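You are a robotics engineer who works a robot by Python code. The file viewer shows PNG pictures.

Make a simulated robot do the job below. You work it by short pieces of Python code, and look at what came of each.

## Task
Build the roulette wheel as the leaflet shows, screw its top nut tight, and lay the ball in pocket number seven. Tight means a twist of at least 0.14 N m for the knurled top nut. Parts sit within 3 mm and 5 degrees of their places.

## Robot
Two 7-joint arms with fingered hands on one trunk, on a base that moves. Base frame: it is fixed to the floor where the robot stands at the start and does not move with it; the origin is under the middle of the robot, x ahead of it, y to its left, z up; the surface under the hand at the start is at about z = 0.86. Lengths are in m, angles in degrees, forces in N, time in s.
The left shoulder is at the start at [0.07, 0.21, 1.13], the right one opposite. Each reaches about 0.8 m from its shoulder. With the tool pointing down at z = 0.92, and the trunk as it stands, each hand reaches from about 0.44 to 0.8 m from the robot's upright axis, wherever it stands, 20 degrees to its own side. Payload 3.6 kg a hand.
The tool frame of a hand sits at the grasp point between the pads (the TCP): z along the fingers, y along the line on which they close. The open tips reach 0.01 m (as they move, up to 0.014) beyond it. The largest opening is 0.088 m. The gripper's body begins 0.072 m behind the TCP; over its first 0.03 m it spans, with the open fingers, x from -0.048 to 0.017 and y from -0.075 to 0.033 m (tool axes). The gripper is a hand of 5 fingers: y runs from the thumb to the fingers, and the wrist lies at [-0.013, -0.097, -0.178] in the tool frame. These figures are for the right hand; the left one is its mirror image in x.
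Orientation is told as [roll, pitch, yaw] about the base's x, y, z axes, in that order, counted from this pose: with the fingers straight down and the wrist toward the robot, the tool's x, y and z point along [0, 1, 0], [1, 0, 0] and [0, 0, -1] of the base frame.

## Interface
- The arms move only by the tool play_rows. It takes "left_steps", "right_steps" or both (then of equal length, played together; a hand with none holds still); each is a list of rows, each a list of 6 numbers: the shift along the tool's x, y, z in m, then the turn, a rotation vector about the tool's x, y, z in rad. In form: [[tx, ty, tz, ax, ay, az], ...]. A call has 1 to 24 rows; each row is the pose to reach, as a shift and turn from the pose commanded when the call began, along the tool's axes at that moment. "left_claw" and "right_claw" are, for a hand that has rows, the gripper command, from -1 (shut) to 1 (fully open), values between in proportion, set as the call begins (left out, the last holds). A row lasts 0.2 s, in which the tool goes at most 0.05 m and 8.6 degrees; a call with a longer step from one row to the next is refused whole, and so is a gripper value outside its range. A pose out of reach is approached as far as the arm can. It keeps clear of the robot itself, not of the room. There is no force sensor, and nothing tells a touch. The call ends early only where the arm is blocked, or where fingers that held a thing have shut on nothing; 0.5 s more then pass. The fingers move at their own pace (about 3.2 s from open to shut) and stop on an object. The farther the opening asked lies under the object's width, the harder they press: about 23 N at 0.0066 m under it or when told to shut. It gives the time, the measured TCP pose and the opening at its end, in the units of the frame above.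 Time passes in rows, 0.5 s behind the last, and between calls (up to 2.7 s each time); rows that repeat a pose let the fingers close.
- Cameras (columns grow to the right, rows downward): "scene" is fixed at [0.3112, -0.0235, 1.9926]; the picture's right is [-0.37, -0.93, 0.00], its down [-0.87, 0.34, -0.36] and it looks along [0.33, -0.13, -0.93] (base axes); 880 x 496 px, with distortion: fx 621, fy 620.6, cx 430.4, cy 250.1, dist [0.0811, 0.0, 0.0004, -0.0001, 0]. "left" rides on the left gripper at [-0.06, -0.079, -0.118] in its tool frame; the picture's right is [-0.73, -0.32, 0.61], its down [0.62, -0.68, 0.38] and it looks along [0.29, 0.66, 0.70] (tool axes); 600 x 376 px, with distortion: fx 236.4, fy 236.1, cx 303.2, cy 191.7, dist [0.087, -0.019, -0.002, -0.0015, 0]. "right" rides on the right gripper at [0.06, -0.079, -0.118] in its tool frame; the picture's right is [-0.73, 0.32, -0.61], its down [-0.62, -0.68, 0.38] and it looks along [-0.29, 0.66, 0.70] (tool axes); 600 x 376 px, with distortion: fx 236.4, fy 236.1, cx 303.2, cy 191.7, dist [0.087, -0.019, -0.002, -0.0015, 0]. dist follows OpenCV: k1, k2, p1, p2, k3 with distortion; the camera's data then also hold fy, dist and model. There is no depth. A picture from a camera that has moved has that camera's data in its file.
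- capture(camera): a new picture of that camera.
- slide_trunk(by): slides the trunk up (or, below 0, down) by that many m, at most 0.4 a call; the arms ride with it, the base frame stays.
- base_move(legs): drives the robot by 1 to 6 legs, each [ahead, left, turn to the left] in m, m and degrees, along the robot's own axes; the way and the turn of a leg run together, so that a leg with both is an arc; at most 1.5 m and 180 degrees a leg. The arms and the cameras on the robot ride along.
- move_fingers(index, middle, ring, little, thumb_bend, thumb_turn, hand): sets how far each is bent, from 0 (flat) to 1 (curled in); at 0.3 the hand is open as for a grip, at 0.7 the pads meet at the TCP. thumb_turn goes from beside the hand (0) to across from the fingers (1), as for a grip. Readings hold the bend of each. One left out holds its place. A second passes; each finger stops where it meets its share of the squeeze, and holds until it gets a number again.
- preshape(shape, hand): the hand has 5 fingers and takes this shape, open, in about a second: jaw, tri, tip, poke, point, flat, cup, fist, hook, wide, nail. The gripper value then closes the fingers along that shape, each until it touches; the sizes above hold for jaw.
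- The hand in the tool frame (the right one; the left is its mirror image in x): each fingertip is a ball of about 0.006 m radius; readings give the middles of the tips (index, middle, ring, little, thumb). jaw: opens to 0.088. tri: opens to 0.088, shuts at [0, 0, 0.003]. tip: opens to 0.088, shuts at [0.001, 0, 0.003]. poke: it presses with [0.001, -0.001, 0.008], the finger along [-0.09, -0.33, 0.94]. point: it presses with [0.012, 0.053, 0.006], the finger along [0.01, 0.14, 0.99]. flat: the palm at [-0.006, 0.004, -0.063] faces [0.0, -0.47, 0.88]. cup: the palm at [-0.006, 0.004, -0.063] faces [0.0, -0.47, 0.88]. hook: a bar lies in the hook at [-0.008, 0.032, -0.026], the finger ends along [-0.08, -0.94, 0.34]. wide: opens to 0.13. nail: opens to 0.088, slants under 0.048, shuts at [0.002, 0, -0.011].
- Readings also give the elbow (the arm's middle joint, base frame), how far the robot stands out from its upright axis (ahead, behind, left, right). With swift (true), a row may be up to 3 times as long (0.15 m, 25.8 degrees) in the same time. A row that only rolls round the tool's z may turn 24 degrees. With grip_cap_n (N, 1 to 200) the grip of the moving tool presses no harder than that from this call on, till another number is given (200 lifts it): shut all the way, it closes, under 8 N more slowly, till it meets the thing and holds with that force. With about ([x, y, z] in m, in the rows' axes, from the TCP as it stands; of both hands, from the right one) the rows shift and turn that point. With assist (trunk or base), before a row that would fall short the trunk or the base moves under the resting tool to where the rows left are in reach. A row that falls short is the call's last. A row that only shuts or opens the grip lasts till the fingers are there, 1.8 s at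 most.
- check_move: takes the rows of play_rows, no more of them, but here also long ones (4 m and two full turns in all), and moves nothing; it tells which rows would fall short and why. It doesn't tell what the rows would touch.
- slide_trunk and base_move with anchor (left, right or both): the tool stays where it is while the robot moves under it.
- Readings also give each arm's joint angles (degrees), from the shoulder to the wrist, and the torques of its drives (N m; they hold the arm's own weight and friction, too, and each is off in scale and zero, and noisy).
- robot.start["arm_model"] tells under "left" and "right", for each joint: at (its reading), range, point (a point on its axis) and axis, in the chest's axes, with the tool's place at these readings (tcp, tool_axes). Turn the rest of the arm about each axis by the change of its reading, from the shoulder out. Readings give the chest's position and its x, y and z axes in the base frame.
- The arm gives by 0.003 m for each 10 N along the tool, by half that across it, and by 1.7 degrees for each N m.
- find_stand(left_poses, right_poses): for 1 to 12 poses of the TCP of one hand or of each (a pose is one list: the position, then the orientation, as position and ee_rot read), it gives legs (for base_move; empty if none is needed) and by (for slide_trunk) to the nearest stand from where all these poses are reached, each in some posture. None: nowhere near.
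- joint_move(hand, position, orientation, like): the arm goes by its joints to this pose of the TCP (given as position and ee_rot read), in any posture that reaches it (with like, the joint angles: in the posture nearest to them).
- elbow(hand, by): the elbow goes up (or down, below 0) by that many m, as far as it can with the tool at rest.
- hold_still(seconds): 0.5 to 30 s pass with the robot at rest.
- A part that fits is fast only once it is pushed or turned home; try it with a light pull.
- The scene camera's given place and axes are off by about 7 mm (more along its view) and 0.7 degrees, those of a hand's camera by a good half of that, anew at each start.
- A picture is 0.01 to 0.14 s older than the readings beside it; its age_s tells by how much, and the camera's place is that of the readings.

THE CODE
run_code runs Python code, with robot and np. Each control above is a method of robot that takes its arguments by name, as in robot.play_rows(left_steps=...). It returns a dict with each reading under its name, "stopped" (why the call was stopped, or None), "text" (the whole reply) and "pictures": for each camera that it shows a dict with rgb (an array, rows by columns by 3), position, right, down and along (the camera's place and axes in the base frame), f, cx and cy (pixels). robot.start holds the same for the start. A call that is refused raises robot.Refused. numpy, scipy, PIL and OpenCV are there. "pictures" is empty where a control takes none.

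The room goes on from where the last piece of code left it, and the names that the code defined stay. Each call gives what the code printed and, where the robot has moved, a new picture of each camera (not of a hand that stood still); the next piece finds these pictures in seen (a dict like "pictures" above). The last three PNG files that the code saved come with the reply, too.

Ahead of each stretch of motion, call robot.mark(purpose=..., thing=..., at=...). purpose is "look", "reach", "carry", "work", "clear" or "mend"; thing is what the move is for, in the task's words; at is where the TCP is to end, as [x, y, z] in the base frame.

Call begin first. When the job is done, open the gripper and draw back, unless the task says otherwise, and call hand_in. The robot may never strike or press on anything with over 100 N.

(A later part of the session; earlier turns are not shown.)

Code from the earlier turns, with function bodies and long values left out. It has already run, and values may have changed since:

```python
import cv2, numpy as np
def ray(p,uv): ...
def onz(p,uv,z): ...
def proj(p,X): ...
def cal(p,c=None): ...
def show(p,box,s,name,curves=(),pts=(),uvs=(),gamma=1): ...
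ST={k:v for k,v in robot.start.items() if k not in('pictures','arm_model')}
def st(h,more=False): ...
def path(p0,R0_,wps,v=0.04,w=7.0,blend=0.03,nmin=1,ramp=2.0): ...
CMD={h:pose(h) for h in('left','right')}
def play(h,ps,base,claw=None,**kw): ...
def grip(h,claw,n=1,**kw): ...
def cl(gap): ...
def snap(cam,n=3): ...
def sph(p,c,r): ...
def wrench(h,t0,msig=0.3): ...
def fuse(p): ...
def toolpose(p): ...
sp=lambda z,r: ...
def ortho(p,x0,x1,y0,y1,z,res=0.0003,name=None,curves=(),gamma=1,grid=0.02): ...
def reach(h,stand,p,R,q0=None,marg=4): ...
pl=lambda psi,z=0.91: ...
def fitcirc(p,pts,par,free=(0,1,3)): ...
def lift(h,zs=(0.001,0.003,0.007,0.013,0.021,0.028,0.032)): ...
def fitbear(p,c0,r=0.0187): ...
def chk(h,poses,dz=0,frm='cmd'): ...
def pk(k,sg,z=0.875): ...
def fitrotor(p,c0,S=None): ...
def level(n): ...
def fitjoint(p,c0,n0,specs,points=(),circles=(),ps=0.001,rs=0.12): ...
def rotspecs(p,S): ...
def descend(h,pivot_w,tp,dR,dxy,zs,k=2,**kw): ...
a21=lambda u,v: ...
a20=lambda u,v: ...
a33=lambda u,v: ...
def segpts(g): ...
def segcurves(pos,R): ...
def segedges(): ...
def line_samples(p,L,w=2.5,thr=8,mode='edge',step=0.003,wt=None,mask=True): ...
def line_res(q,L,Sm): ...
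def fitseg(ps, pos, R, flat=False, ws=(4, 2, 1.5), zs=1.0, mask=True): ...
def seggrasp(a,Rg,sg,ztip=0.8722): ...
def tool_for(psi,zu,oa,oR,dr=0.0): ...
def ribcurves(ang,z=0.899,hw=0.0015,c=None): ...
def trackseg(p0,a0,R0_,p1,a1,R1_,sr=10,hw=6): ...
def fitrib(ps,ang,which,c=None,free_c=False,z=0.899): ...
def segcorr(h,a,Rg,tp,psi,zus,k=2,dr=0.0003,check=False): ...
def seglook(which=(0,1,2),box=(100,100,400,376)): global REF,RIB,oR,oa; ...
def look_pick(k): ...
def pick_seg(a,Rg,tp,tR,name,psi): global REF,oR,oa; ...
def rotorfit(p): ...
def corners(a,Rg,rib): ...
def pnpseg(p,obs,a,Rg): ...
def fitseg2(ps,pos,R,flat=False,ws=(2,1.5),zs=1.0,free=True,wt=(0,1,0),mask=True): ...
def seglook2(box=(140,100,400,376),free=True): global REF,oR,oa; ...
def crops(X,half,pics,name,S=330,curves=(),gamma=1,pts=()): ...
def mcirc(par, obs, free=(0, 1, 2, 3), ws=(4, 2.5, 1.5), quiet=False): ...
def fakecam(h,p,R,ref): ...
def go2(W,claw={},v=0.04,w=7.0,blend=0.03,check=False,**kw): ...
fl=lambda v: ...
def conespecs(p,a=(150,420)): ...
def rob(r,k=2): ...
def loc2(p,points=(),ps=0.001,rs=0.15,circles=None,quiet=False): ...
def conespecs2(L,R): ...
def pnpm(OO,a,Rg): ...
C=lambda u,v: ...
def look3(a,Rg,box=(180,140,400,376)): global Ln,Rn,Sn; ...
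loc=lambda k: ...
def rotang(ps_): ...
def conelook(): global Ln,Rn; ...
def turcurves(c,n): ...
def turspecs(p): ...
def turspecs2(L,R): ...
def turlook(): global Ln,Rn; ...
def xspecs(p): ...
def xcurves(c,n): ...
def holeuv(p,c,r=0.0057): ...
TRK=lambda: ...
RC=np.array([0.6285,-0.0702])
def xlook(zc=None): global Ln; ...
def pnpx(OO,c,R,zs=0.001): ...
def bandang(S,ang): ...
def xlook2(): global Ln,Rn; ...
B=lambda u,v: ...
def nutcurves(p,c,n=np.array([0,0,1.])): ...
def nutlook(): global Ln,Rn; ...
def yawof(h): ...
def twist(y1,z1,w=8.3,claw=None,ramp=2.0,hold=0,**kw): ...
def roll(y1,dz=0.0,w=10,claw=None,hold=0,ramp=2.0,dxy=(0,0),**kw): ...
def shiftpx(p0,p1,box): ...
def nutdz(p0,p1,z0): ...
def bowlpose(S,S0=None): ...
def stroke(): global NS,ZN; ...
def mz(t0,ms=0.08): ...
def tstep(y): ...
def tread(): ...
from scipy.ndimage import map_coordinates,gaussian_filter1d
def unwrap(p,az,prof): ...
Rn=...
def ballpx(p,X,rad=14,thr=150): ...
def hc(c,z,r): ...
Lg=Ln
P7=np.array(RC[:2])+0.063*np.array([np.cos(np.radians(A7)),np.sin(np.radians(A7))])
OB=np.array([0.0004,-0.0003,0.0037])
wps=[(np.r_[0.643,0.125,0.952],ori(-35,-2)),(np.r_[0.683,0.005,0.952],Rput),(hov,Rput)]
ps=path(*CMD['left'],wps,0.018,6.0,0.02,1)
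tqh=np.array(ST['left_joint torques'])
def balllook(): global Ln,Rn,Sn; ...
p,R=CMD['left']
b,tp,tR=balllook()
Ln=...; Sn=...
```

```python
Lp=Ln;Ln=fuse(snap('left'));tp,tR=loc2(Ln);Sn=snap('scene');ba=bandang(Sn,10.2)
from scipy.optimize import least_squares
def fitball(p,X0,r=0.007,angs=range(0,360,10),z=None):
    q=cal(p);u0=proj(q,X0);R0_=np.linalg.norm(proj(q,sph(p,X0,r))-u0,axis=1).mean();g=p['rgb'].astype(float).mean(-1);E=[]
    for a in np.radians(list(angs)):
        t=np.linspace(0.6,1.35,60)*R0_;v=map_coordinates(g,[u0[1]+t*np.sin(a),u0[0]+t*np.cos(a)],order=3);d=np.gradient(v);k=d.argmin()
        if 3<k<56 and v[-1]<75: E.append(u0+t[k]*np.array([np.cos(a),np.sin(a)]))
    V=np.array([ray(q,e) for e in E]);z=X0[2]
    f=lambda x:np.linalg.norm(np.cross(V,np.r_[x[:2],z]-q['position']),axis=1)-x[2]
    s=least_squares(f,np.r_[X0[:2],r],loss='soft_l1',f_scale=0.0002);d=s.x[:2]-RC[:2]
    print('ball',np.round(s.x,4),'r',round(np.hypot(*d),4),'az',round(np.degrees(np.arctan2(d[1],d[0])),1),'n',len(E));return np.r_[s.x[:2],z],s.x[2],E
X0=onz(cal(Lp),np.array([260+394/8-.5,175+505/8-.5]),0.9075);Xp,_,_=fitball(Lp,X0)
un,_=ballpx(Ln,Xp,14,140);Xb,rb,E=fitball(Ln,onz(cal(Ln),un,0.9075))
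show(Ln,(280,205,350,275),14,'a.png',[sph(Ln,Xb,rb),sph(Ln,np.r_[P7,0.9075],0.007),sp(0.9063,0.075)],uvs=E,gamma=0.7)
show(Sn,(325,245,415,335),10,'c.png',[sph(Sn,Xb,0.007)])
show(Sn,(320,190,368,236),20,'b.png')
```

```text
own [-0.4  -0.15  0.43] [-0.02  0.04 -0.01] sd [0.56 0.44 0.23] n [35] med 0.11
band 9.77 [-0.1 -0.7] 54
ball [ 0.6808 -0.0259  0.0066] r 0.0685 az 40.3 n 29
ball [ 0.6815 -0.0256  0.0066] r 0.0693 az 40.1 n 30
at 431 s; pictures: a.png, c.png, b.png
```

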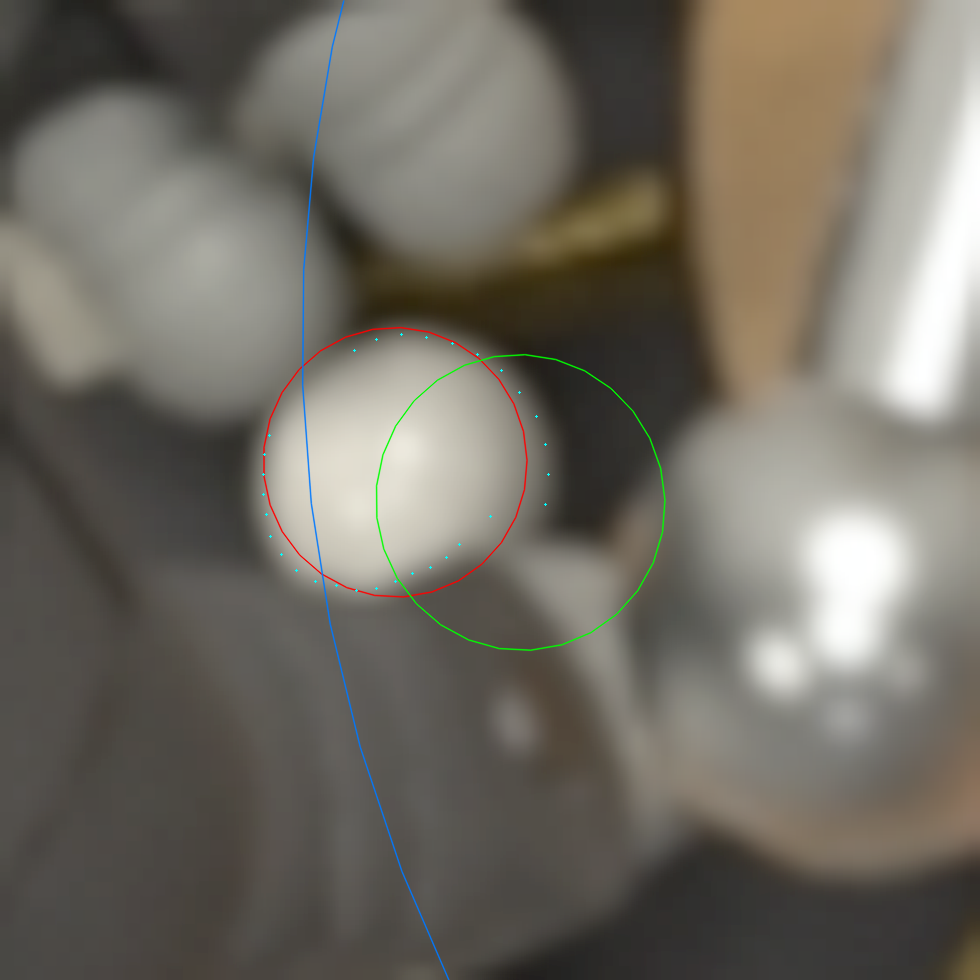

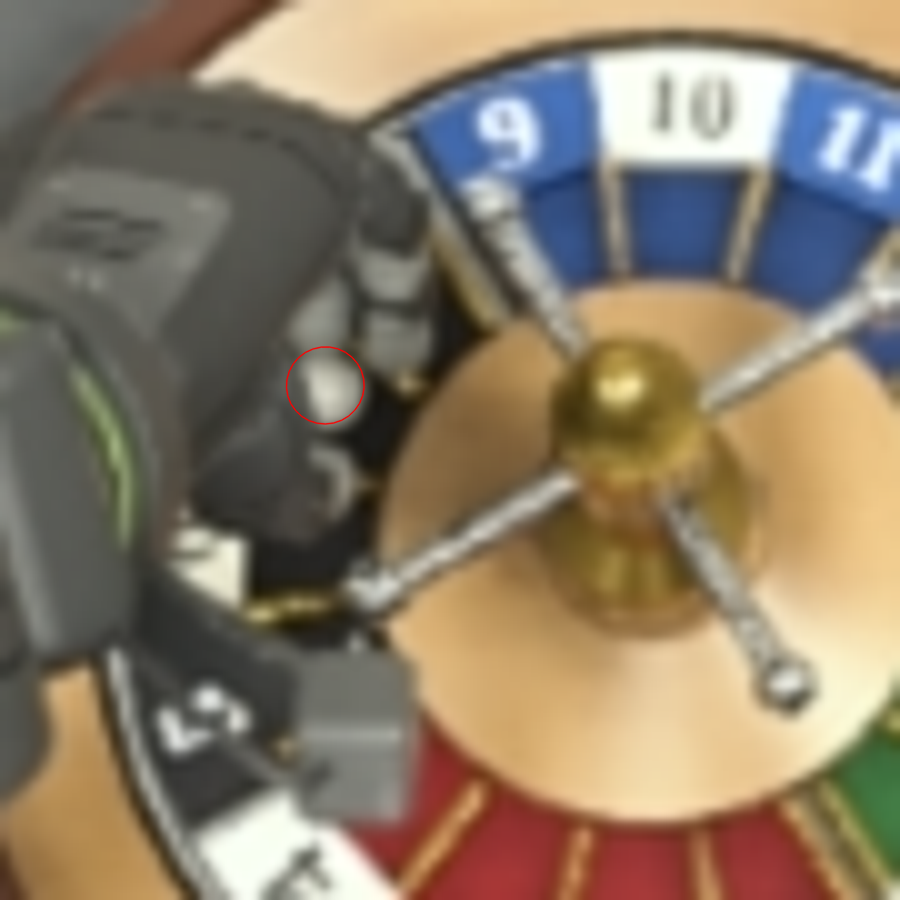

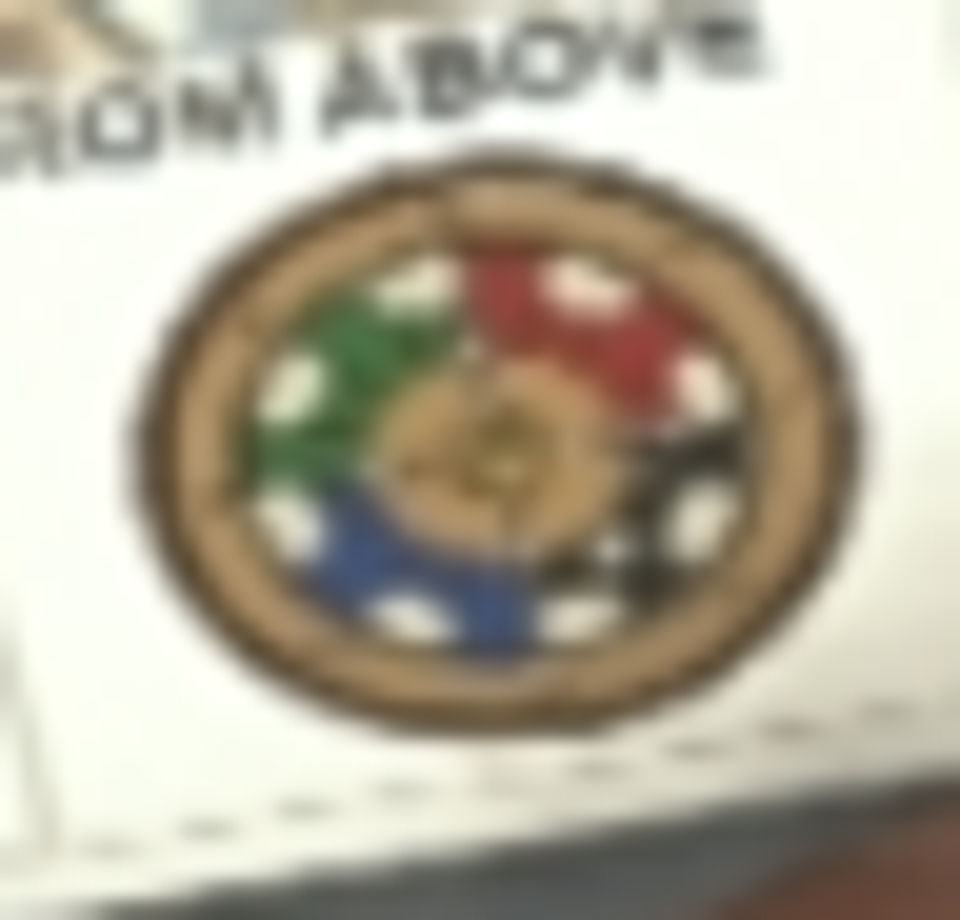

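```python
Xb,rb,E=fitball(Ln,np.r_[0.6805,-0.0262,0.9075],angs=list(range(-90,25,6))+list(range(115,190,6)))
def pocket():
    a=np.radians(bandang(snap('scene'),10.2)-0.3+33.75);return np.array(RC[:2])+0.063*np.array([np.cos(a),np.sin(a)])
P7=pocket();dv=P7-Xb[:2];D=np.linalg.norm(dv);e=dv/D;print(P7,dv,D)
IT=np.array([-0.0070,0.0141,0.0032]);RS=0.0131
show(Ln,(280,190,350,260),14,'b.png',[sph(Ln,Xb,rb),sph(Ln,tp+tR@IT,0.006)],gamma=0.7)
ph0=np.radians(-20)
def tipat(s,clear):
    ph=ph0+s/RS;return Xb+np.r_[e*s,0]+(RS+clear)*np.r_[e*np.sin(ph),np.cos(ph)]
p,R=CMD['left'];q=tipat(0,0.0015)-R@IT;print(p,q,R.T@(q-p),R.T@(tipat(D,0)-R@IT-p))
robot.mark(purpose='mend',thing='ball',at=fl(tipat(D,0)-R@IT))
up=max(q[2]+0.002,p[2]+0.006)
ps=[(np.r_[p[:2],p[2]+0.003],R),(np.r_[p[:2]+0.15*(q-p)[:2],up],R),(np.r_[p[:2]+0.6*(q-p)[:2],up+0.0005],R),(np.r_[p[:2]+0.95*(q-p)[:2],up-0.0005],R),(q,R)]
play('left',ps,CMD['left']);st('left',True);tqh=np.array(ST['left_joint torques'])
def rolllook(X):
    global Ln,Sn
    Ln=fuse(snap('left'));tp,tR=loc2(Ln);Sn=snap('scene');t=tp+tR@IT;print('tcp-cmd',np.round((tp-CMD['left'][0])*1000,1),'tip-ball',np.round((t-X)*1000,1),'dist',round(np.linalg.norm(t-X)*1000,1),'pocket',pocket())
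    show(Ln,(280,185,360,265),12,'a.png',[sph(Ln,X,0.0071),sph(Ln,t,0.006),sph(Ln,np.r_[P7,0.9075],0.0071)],gamma=0.7);show(Sn,(330,260,390,320),14,'c.png',[sph(Sn,X,0.007)]);return tp,tR
tp,tR=rolllook(Xb)
```

```text
ball [ 0.6805 -0.0252  0.0071] r 0.0688 az 40.9 n 33
band 9.77 [-0.1 -0.6] 54
[ 0.6744 -0.0271] [-0.0061 -0.0019] 0.0063900416988623065
[ 0.674  -0.0255  0.9191] [ 0.678  -0.0096  0.9234] [ 0.0146 -0.0059 -0.0064] [ 0.0043 -0.0139 -0.0042]
left t 432.5 [0.6778, -0.0089, 0.9241] [-8.0, -0.3, -35.1] gap 0.0177 q [82.8, 28.9, -116.9, 100.8, 41.0, -32.9, 69.3] tq [13.14, -0.11, 4.99, 0.94, -0.41, 0.21, -0.04]
  tips [[-0.0069, 0.015, 0.0035], [0.0084, 0.0148, 0.0031], [0.0212, -0.0065, -0.0474], [0.0304, -0.0066, -0.0521], [0.0003, -0.0155, 0.0029]] bend [0.61, 0.61, 0.95, 0.96, 0.62, 1.0] elbow [0.5268, 0.3198, 1.2425] chest [0.1866, -0.0203, 1.2915]
own [ 0.32  0.16 -0.36] [ 0.01 -0.02  0.01] sd [0.55 0.41 0.3 ] n [39] med 0.17
band 9.37 [ 0.  -0.7] 65
tcp-cmd [-0.4 -0.4 -0.1] tip-ball [ 4.3  1.  13.7] dist 14.4 pocket [ 0.6747 -0.0274]
at 433 s; pictures: scene, left, b.png, a.png, c.png
```

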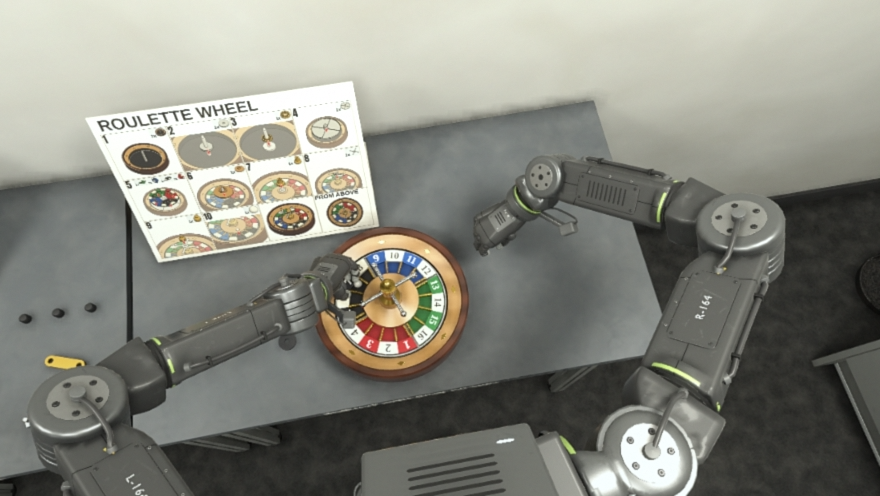

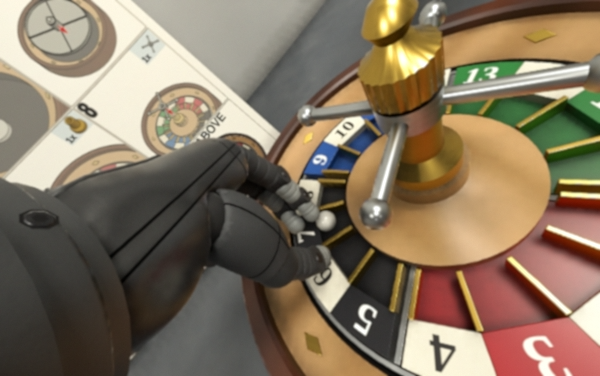

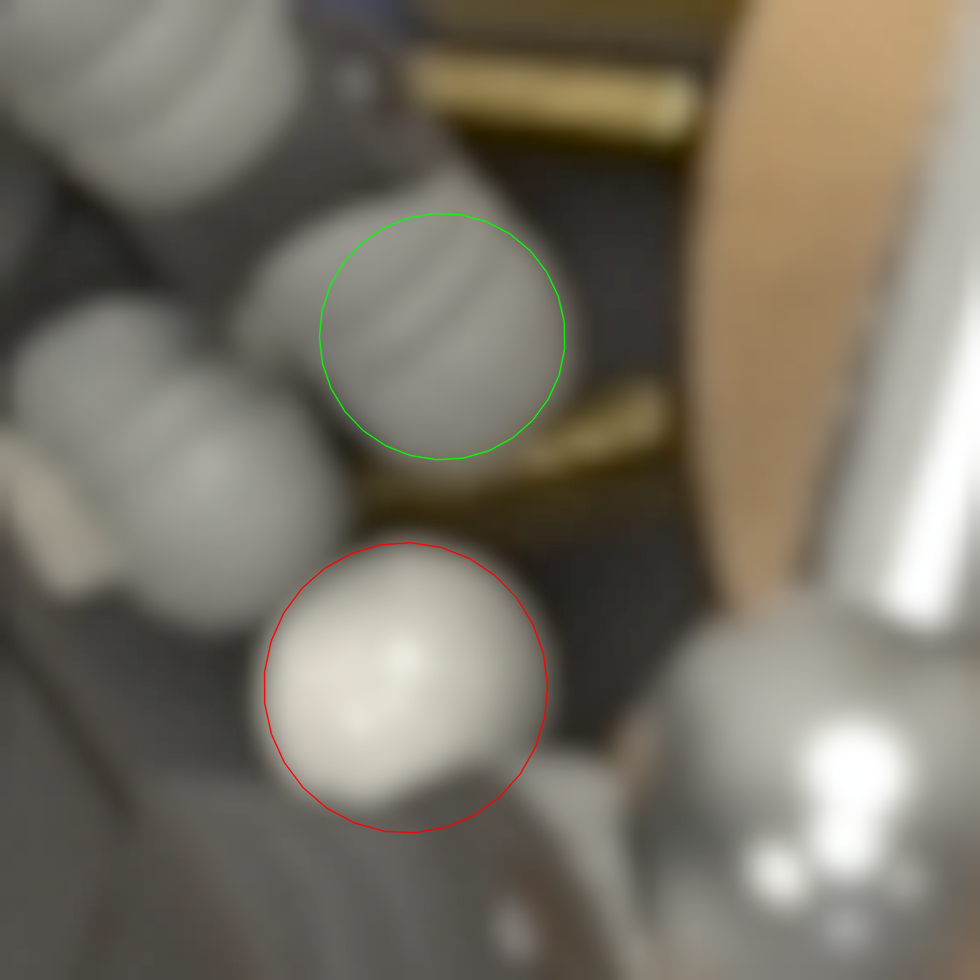

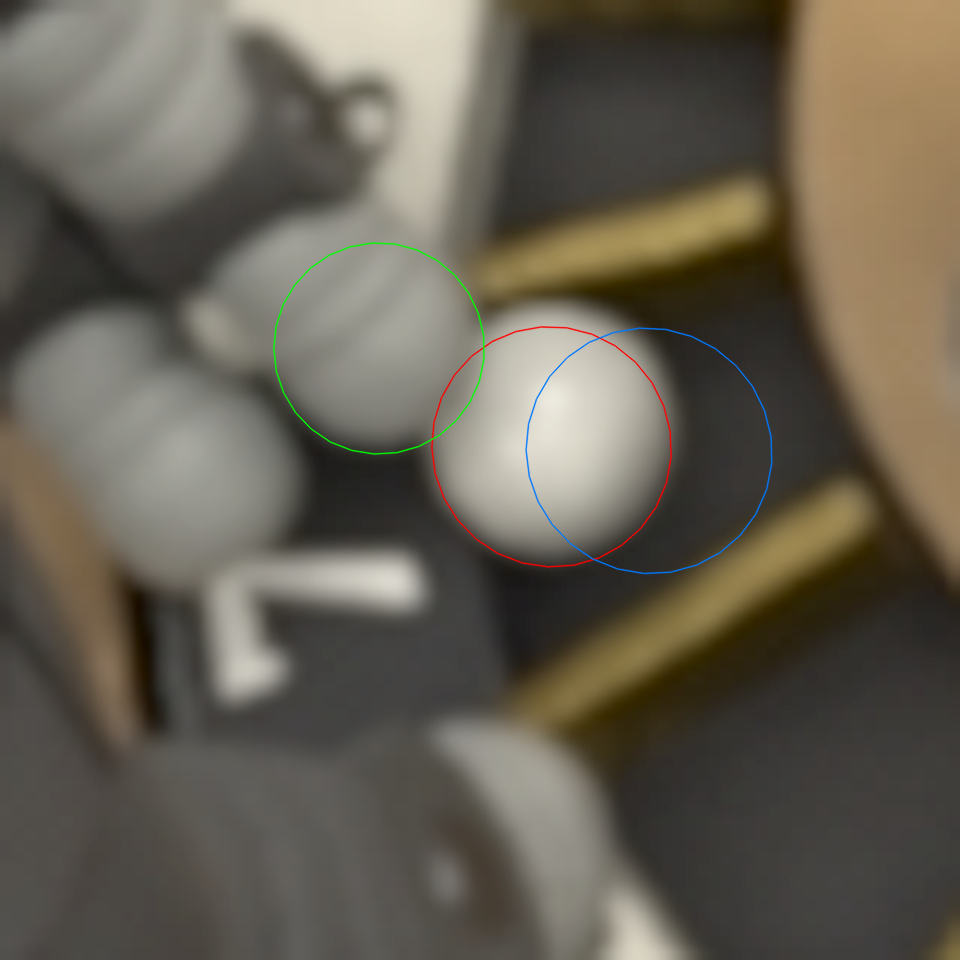

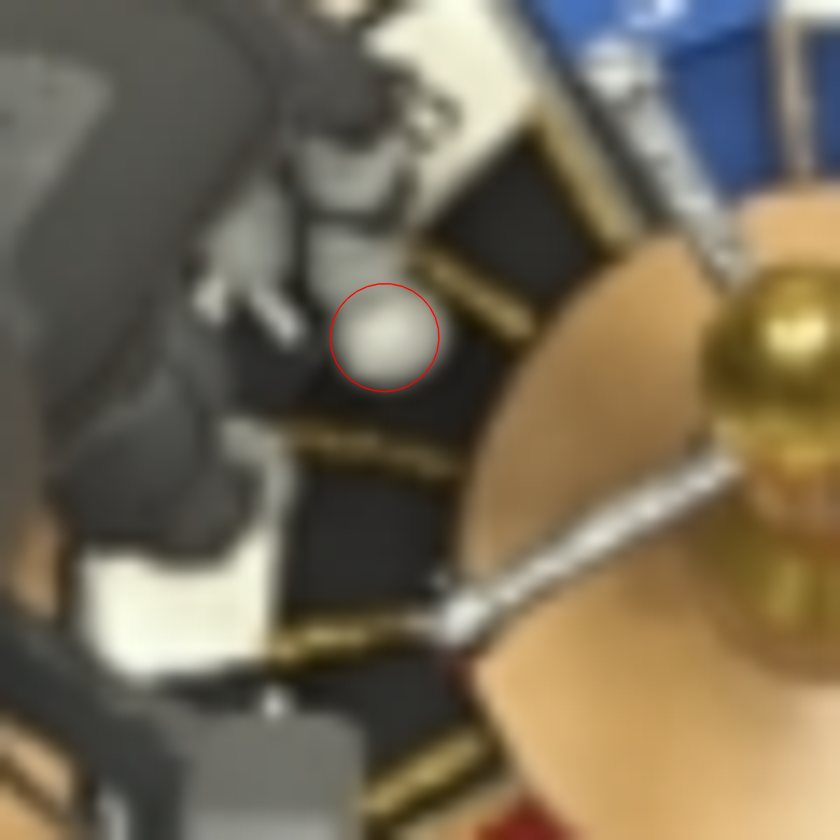

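```python
Xb,rb,E=fitball(Ln,Xb+[0.0005,-0.001,0],angs=range(-110,170,6))
P7=pocket();dv=P7-Xb[:2];D=np.linalg.norm(dv);e=dv/D;print(P7,dv,D)
t=tp+tR@IT;print('tip-ball',np.round((t-Xb)*1000,1))
p,R=CMD['left']
ps=[(tipat(0,c)-R@IT,R) for c in (0.0003,-0.0005,-0.0007)]+[(tipat(s,-0.0007)-R@IT,R) for s in (0.0004,0.0012,0.002,0.0027,0.003)]
play('left',ps,CMD['left']);st('left');wrench('left',tqh)
tp,tR=rolllook(Xb+np.r_[e*0.003,0])
un,_=ballpx(Ln,Xb+np.r_[e*0.003,0],16,140);X1,_,_=fitball(Ln,onz(cal(Ln),un,0.9075),angs=range(-90,150,6));print('moved',np.round((X1-Xb)*1000,1),'off',np.round((X1[:2]-pocket())*1000,1))
```

```text
ball [ 0.6814 -0.0262  0.0073] r 0.0688 az 39.7 n 42
band 9.37 [ 0.  -0.7] 65
[ 0.6747 -0.0274] [-0.0067 -0.0012] 0.006821124954952447
tip-ball [ 3.4  2.  13.7]
left t 434.4 [0.6731, -0.0119, 0.9231] [-8.0, -0.3, -35.1] gap 0.0179 q [82.0, 28.9, -116.3, 101.4, 39.8, -33.9, 70.1] tq [12.82, -1.15, 4.34, 1.35, -0.28, 0.15, -0.09]
F [0.6 1.6 1.2] M [-0.346 -0.079 -0.024] res [-1.8  1.2  1.2  0.1 -0.1 -0.  -0.2]
own [ 0.15 -0.39 -0.63] [ 0.02  0.03 -0.  ] sd [0.54 0.41 0.29] n [39] med 0.11
band 9.42 [-0.1 -0.7] 63
tcp-cmd [ 0.4 -0.7 -0. ] tip-ball [ 1.8 -0.5 12.4] dist 12.5 pocket [ 0.6747 -0.0273]
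ball [ 0.6783 -0.027   0.0073] r 0.0659 az 41.0 n 40
band 9.43 [-0.1 -0.7] 63
moved [-3.2 -0.8  0. ] off [3.6 0.3]
at 435 s; pictures: scene, left, a.png, c.png
```

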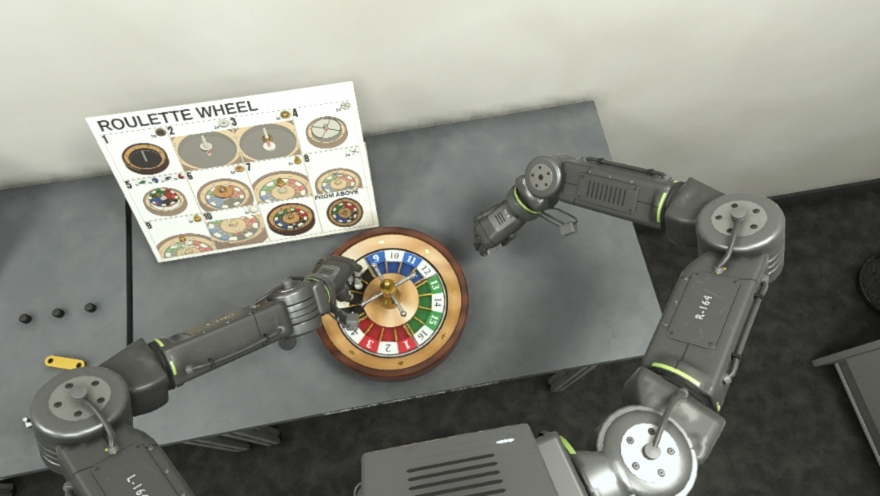

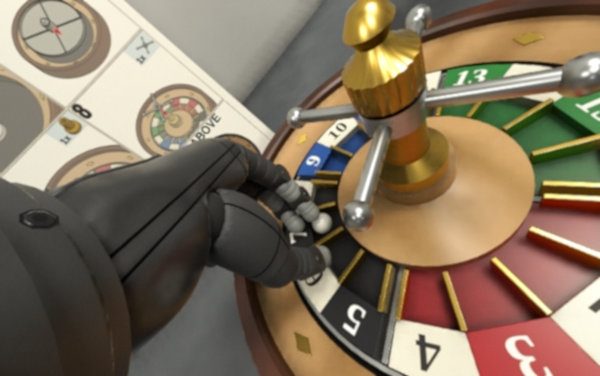

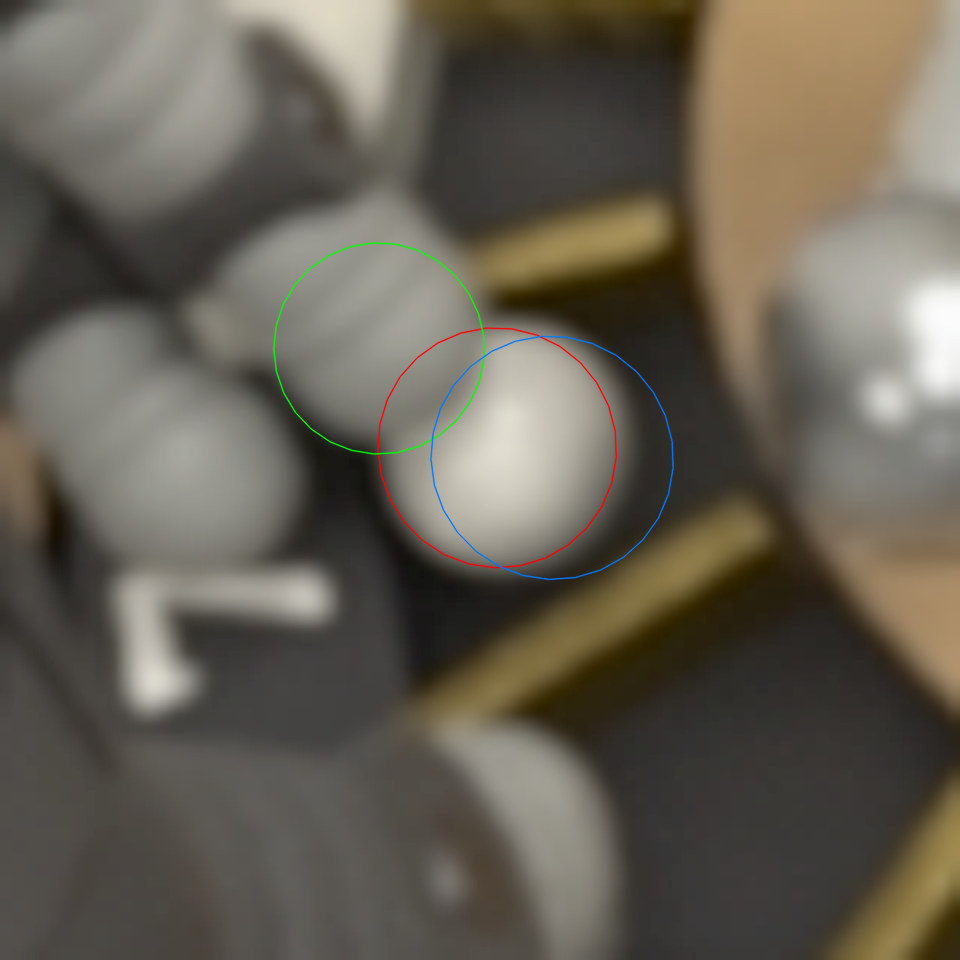

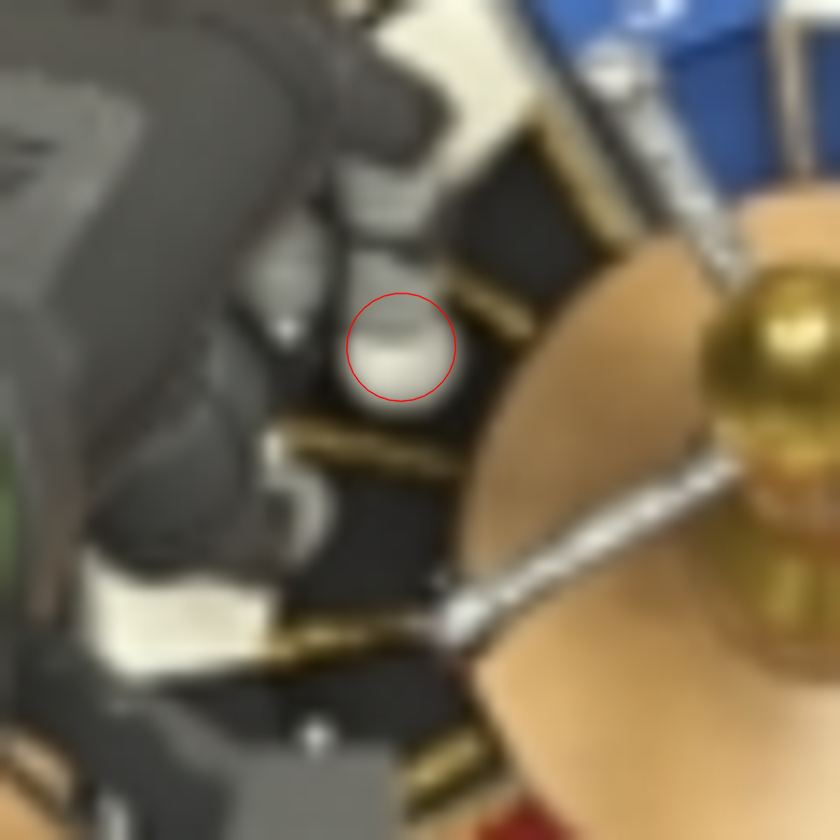

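```python
for uv in ((490,270),(655,222),(440,705),(750,520)):
    X=onz(cal(Ln),np.array(uv)/12+[280,185]-.5,0.9093);d=X[:2]-RC[:2];print(round(np.hypot(*d),4),round(np.degrees(np.arctan2(d[1],d[0])),1))
X=onz(cal(Ln),np.array([398,640])/12+[280,185]-.5,0.9063);print('band edge r',np.hypot(*(X[:2]-RC[:2])))
p,R=CMD['left']
ps=[(tipat(s,-0.0006)-R@IT+[0,0.0004*k/5,0],R) for k,s in enumerate((0.0034,0.0042,0.005,0.0057,0.0061,0.0062))]
play('left',ps,CMD['left']);st('left');wrench('left',tqh)
tp,tR=rolllook(Xb+np.r_[e*0.0064,0])
un,_=ballpx(Ln,Xb+np.r_[e*0.0064,0],16,140);X1,_,_=fitball(Ln,onz(cal(Ln),un,0.9075),angs=range(-60,170,6));print('moved',np.round((X1-Xb)*1000,1),'off',np.round((X1[:2]-pocket())*1000,1))
```

```text
0.0646 31.5
0.0537 31.0
0.0735 53.0
0.0529 53.2
band edge r 0.07575697754073484
left t 437.1 [0.6663, -0.014, 0.9222] [-8.0, -0.3, -35.2] gap 0.018 q [81.5, 29.2, -115.9, 102.7, 38.6, -35.0, 70.9] tq [13.59, -0.84, 4.58, 1.12, -0.35, 0.27, -0.07]
F [-0.   0.8  0.3] M [-0.143 -0.117  0.07 ] res [-2.8  1.3  2.   0.1 -0.1 -0.3 -0.4]
own [0.24 0.06 0.04] [0.04 0.01 0.01] sd [0.54 0.41 0.28] n [40] med 0.2
band 9.44 [-0.  -0.7] 60
tcp-cmd [ 0.3 -1.5 -0.1] tip-ball [-1.1 -1.4 12.4] dist 12.5 pocket [ 0.6747 -0.0273]
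ball [ 0.6724 -0.0256  0.0071] r 0.0625 az 45.5 n 35
band 9.46 [-0.1 -0.7] 61
moved [-9.1  0.6  0. ] off [-2.3  1.7]
at 437 s; pictures: scene, left, a.png, c.png
```

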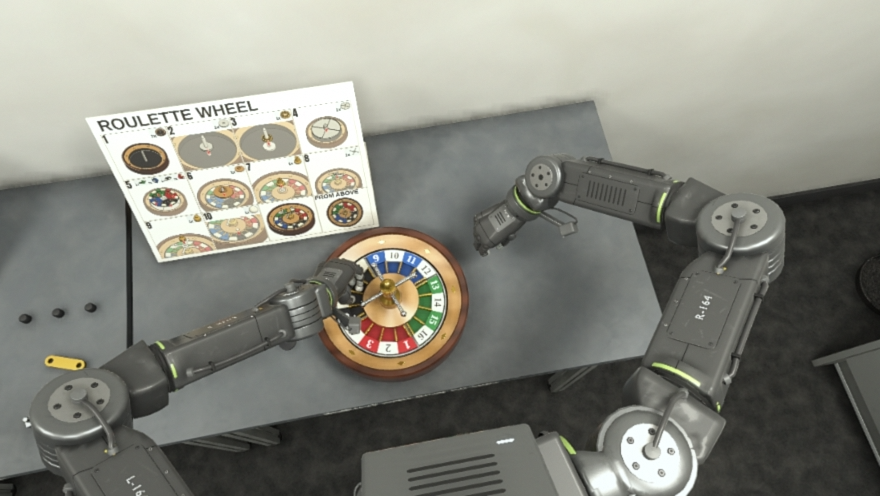

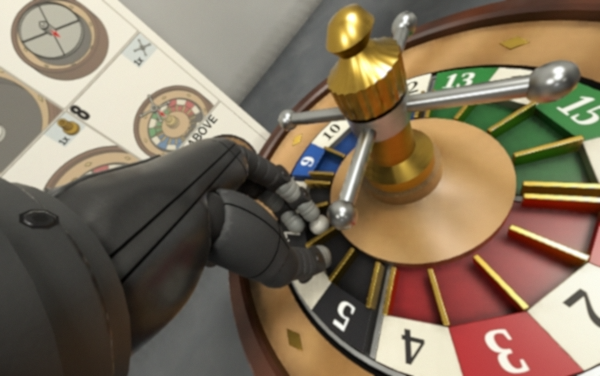

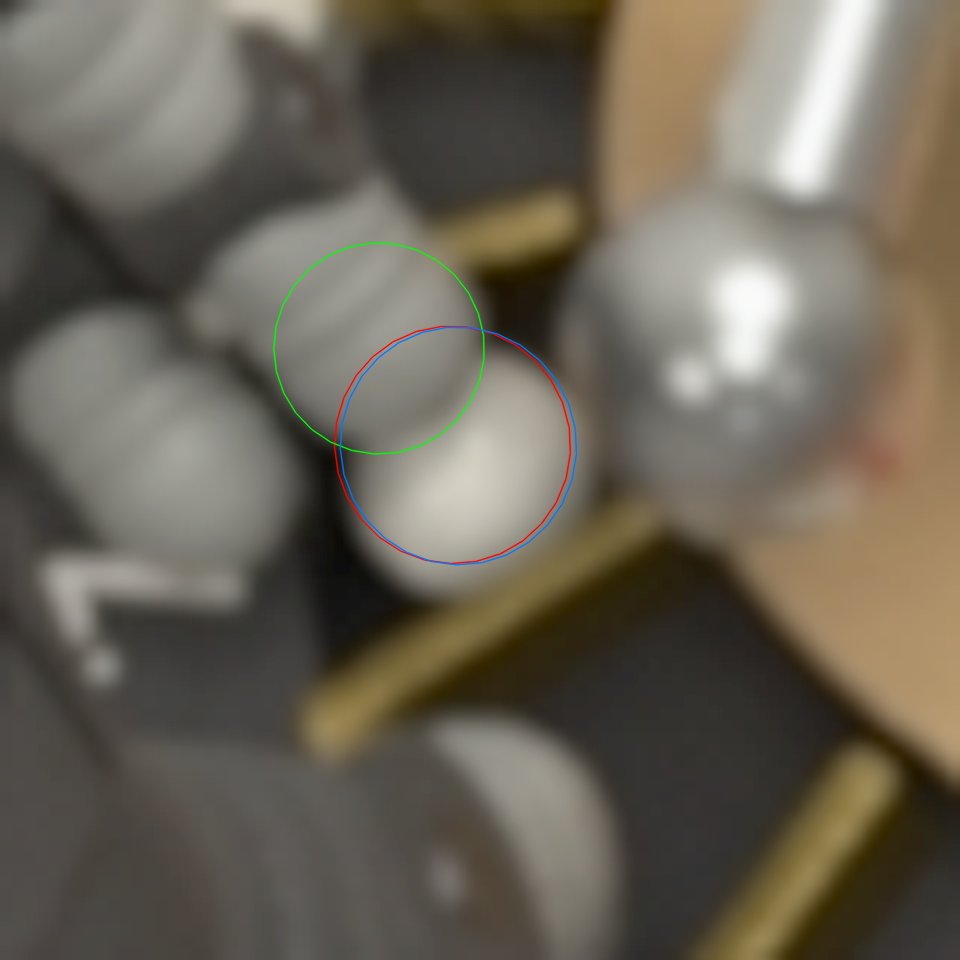

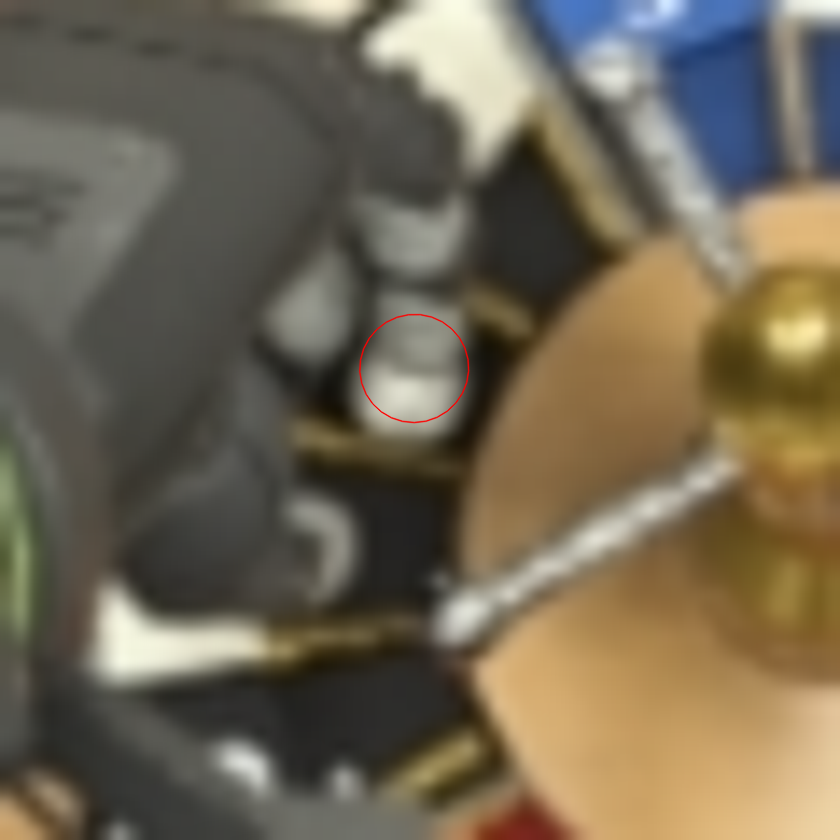

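```python
tp,tR=rolllook(X1)
un,_=ballpx(Ln,X1,16,140);X2,_,_=fitball(Ln,onz(cal(Ln),un,0.9075),angs=range(-60,170,6));print('moved',np.round((X2-X1)*1000,1),'off',np.round((X2[:2]-pocket())*1000,1))
```

```text
own [ 0.3   0.08 -0.01] [0.04 0.   0.01] sd [0.54 0.41 0.28] n [40] med 0.19
band 9.45 [-0.1 -0.6] 61
tcp-cmd [ 0.3 -1.5 -0.1] tip-ball [ 1.7 -3.  12.3] dist 12.8 pocket [ 0.6746 -0.0273]
ball [ 0.6717 -0.0252  0.0071] r 0.0624 az 46.2 n 33
band 9.45 [-0.1 -0.6] 61
moved [-0.7  0.4  0. ] off [-3.   2.1]
at 437 s; pictures: a.png, c.png
```

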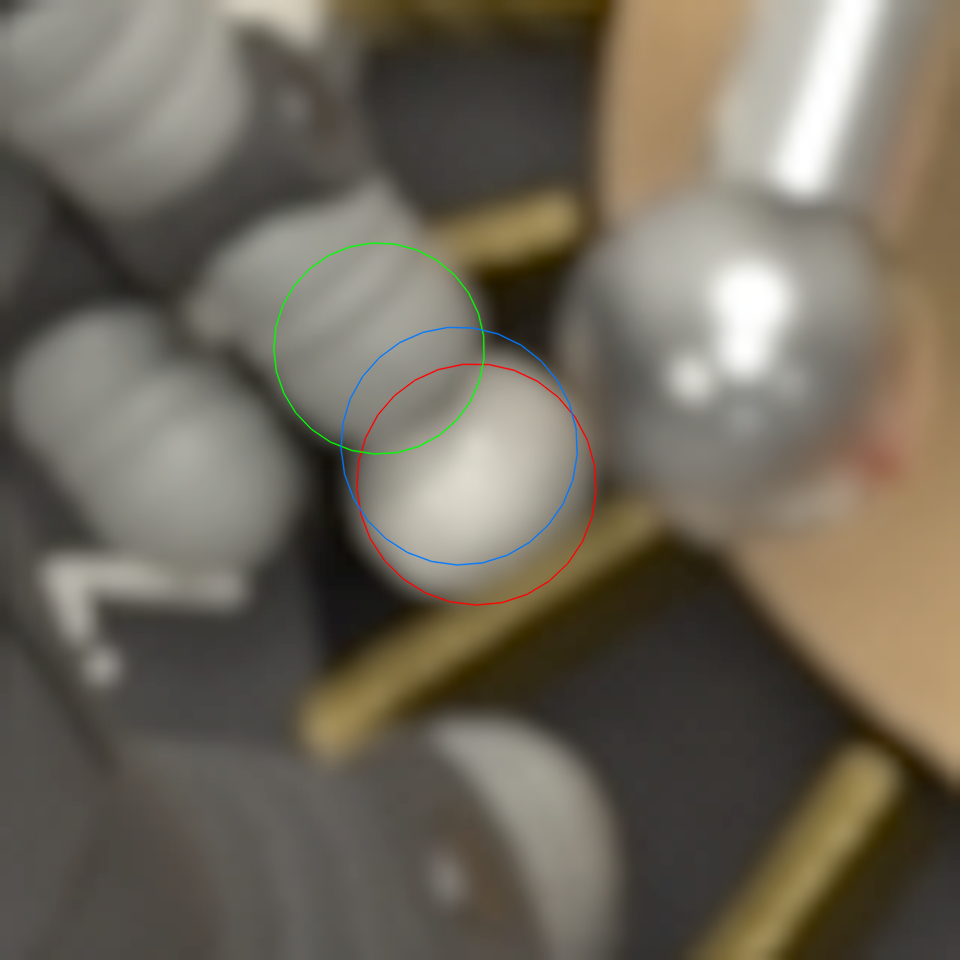

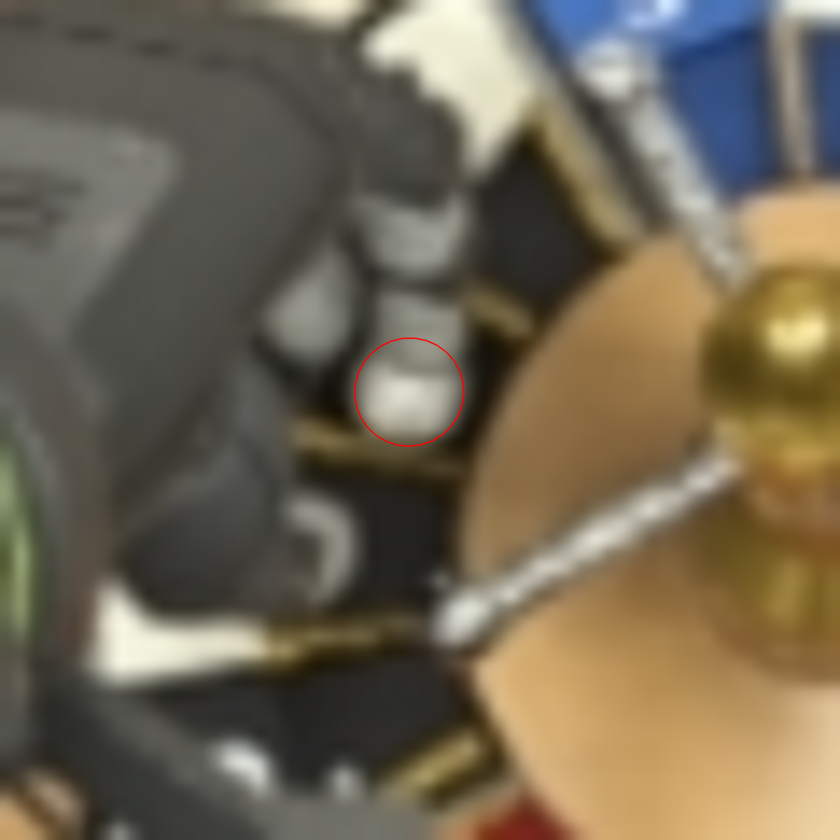

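```python
Xe=np.r_[0.6732,-0.0259,0.9075];P7=np.array([0.6749,-0.0275]);e=(P7-Xe[:2]);e/=np.linalg.norm(e)
p,R=CMD['left'];q=Xe+np.r_[-e*0.0095,0.0125]-R@IT;print(q-p)
ps=[(p+[0,0,0.001],R),(p+[0,0,0.003],R),(np.r_[p[:2]+0.4*(q-p)[:2],p[2]+0.0035],R),(np.r_[p[:2]+0.85*(q-p)[:2],p[2]+0.0025],R),(q,R)]
play('left',ps,CMD['left']);st('left');tqh=np.array(ST['left_joint torques'])
tp,tR=rolllook(Xe)
```

```text
[-0.0075  0.0078  0.0001]
left t 438.7 [0.6589, -0.0056, 0.9233] [-8.0, -0.3, -35.2] gap 0.0186 q [81.0, 31.2, -115.7, 105.0, 37.1, -35.6, 71.3] tq [12.69, -0.11, 4.52, 0.97, -0.33, 0.31, -0.13]
own [ 0.29 -0.1  -0.5 ] [-0.01  0.08  0.01] sd [0.34 0.36 0.29] n [59] med 0.11
band 9.47 [-0.1 -0.6] 57
tcp-cmd [ 0.  -1.1 -0.3] tip-ball [-7.   5.4 12.2] dist 15.1 pocket [ 0.6746 -0.0273]
at 439 s; pictures: scene, left, a.png, c.png
```

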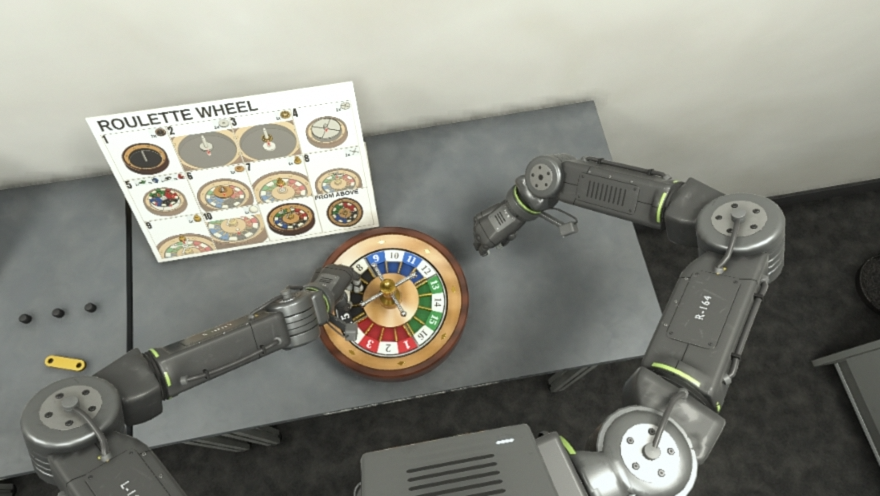

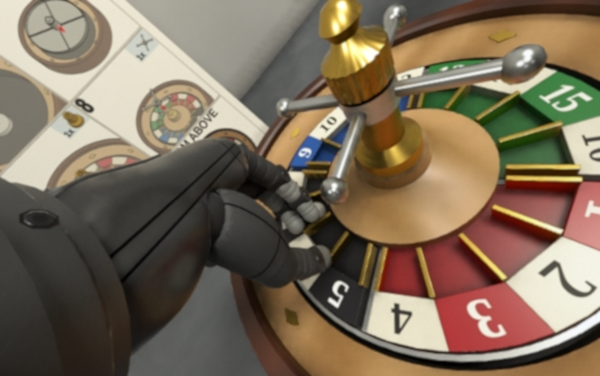

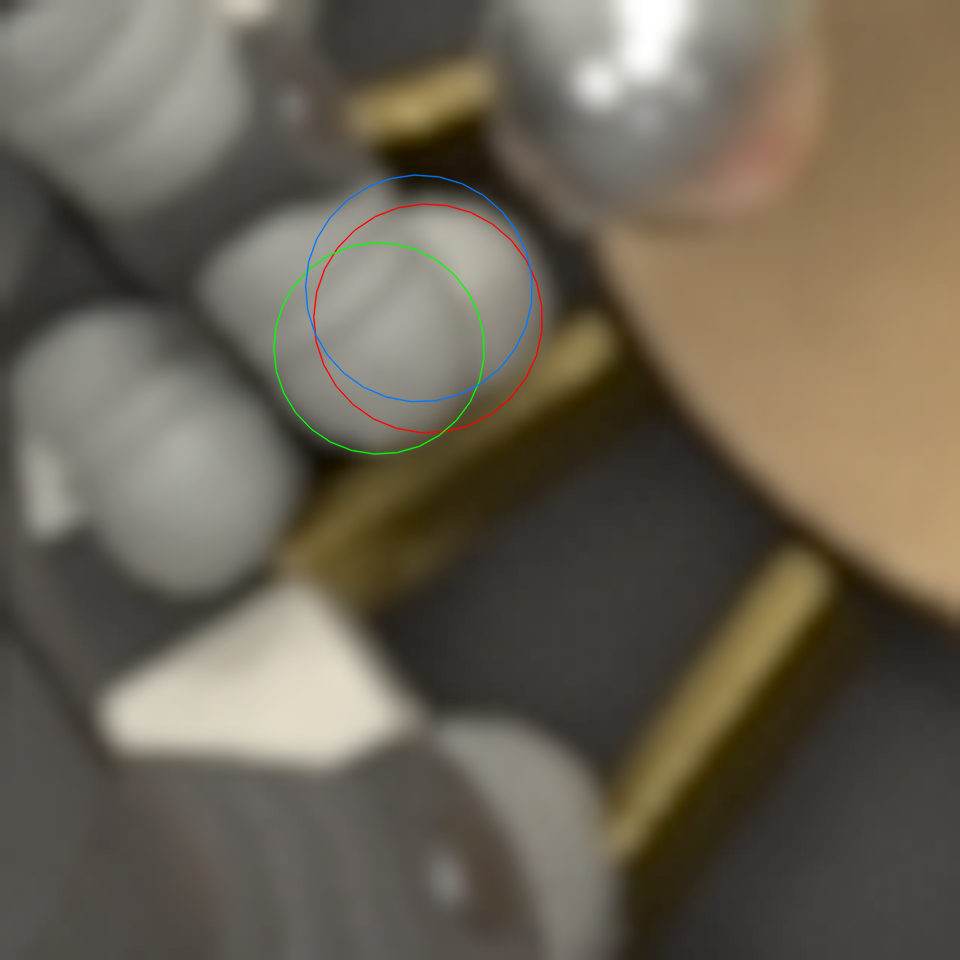

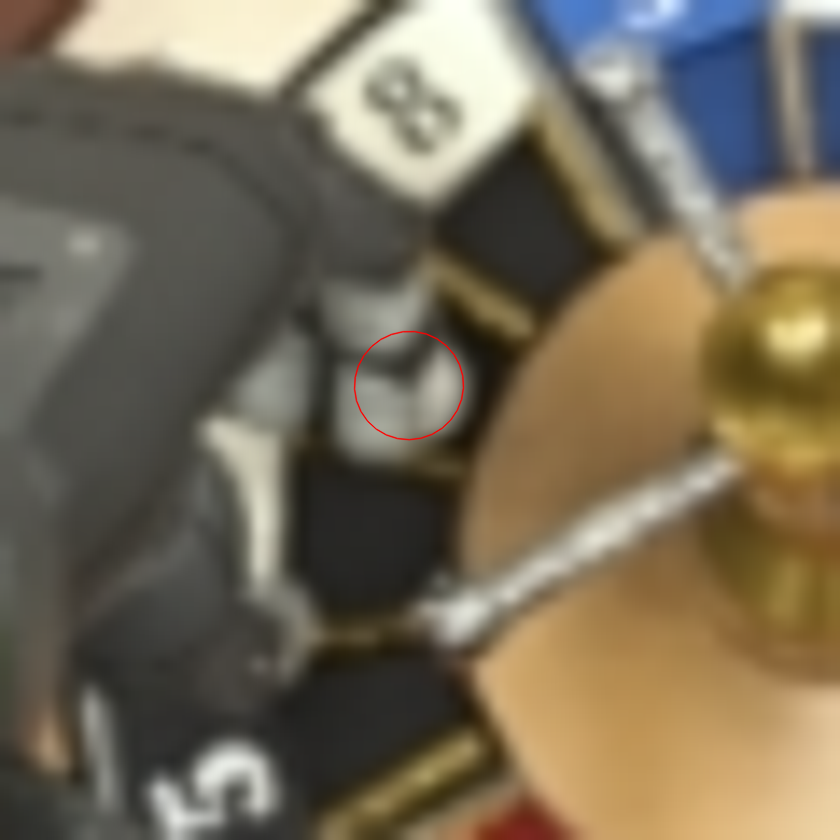

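```python
def fitball2(p,X0,angs,r=0.0073):
    q=cal(p);X=X0.copy();g=p['rgb'].astype(float)[...,2]
    for it in range(3):
        u0=proj(q,X);R0_=np.linalg.norm(proj(q,sph(p,X,r))-u0,axis=1).mean();E=[]
        for a in np.radians(list(angs)):
            t=np.linspace(0.75,1.3,60)*R0_;v=map_coordinates(g,[u0[1]+t*np.sin(a),u0[0]+t*np.cos(a)],order=3);d=np.gradient(v);k=d.argmin()
            if 2<k<57: E.append(u0+t[k]*np.array([np.cos(a),np.sin(a)]))
        V=np.array([ray(q,e) for e in E])
        s=least_squares(lambda x:np.linalg.norm(np.cross(V,np.r_[x,X[2]]-q['position']),axis=1)-r,X[:2],loss='soft_l1',f_scale=0.0002);X=np.r_[s.x,X[2]]
    d=X[:2]-RC[:2];print('ball',X,'r',round(np.hypot(*d),4),'az',round(np.degrees(np.arctan2(d[1],d[0])),1),'n',len(E));return X,E
for z in (0.9075,0.908): X3,E=fitball2(Ln,np.r_[Xe[:2],z],range(-100,15,5))
def frets(p,a0s,rs=(0.055,0.057,0.059)):
    q=cal(p);out=[]
    for a0 in a0s:
        aa=a0+np.linspace(-5,5,101);v=0
        for r in rs:
            uv=proj(q,np.c_[RC[0]+r*np.cos(np.radians(aa)),RC[1]+r*np.sin(np.radians(aa)),np.full(101,0.9093)]);v=v+map_coordinates(p['rgb'][...,0].astype(float)-0.8*p['rgb'][...,2],[uv[:,1],uv[:,0]],order=3)
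        out.append(round(aa[gaussian_filter1d(v,4).argmax()],1))
    return out
print(frets(Ln,(31.5,53.5,76)),frets(Sn,(31.5,53.5,76)))
show(Ln,(290,185,345,240),16,'a.png',[sph(Ln,X3,0.0073)],uvs=E,gamma=0.7)
```

```text
ball [ 0.6729 -0.0259  0.9075] r 0.0627 az 44.9 n 23
ball [ 0.6725 -0.0258  0.908 ] r 0.0625 az 45.3 n 23
[np.float64(31.4), np.float64(53.6), np.float64(75.8)] [np.float64(31.7), np.float64(53.4), np.float64(75.5)]
at 439 s; pictures: a.png
```

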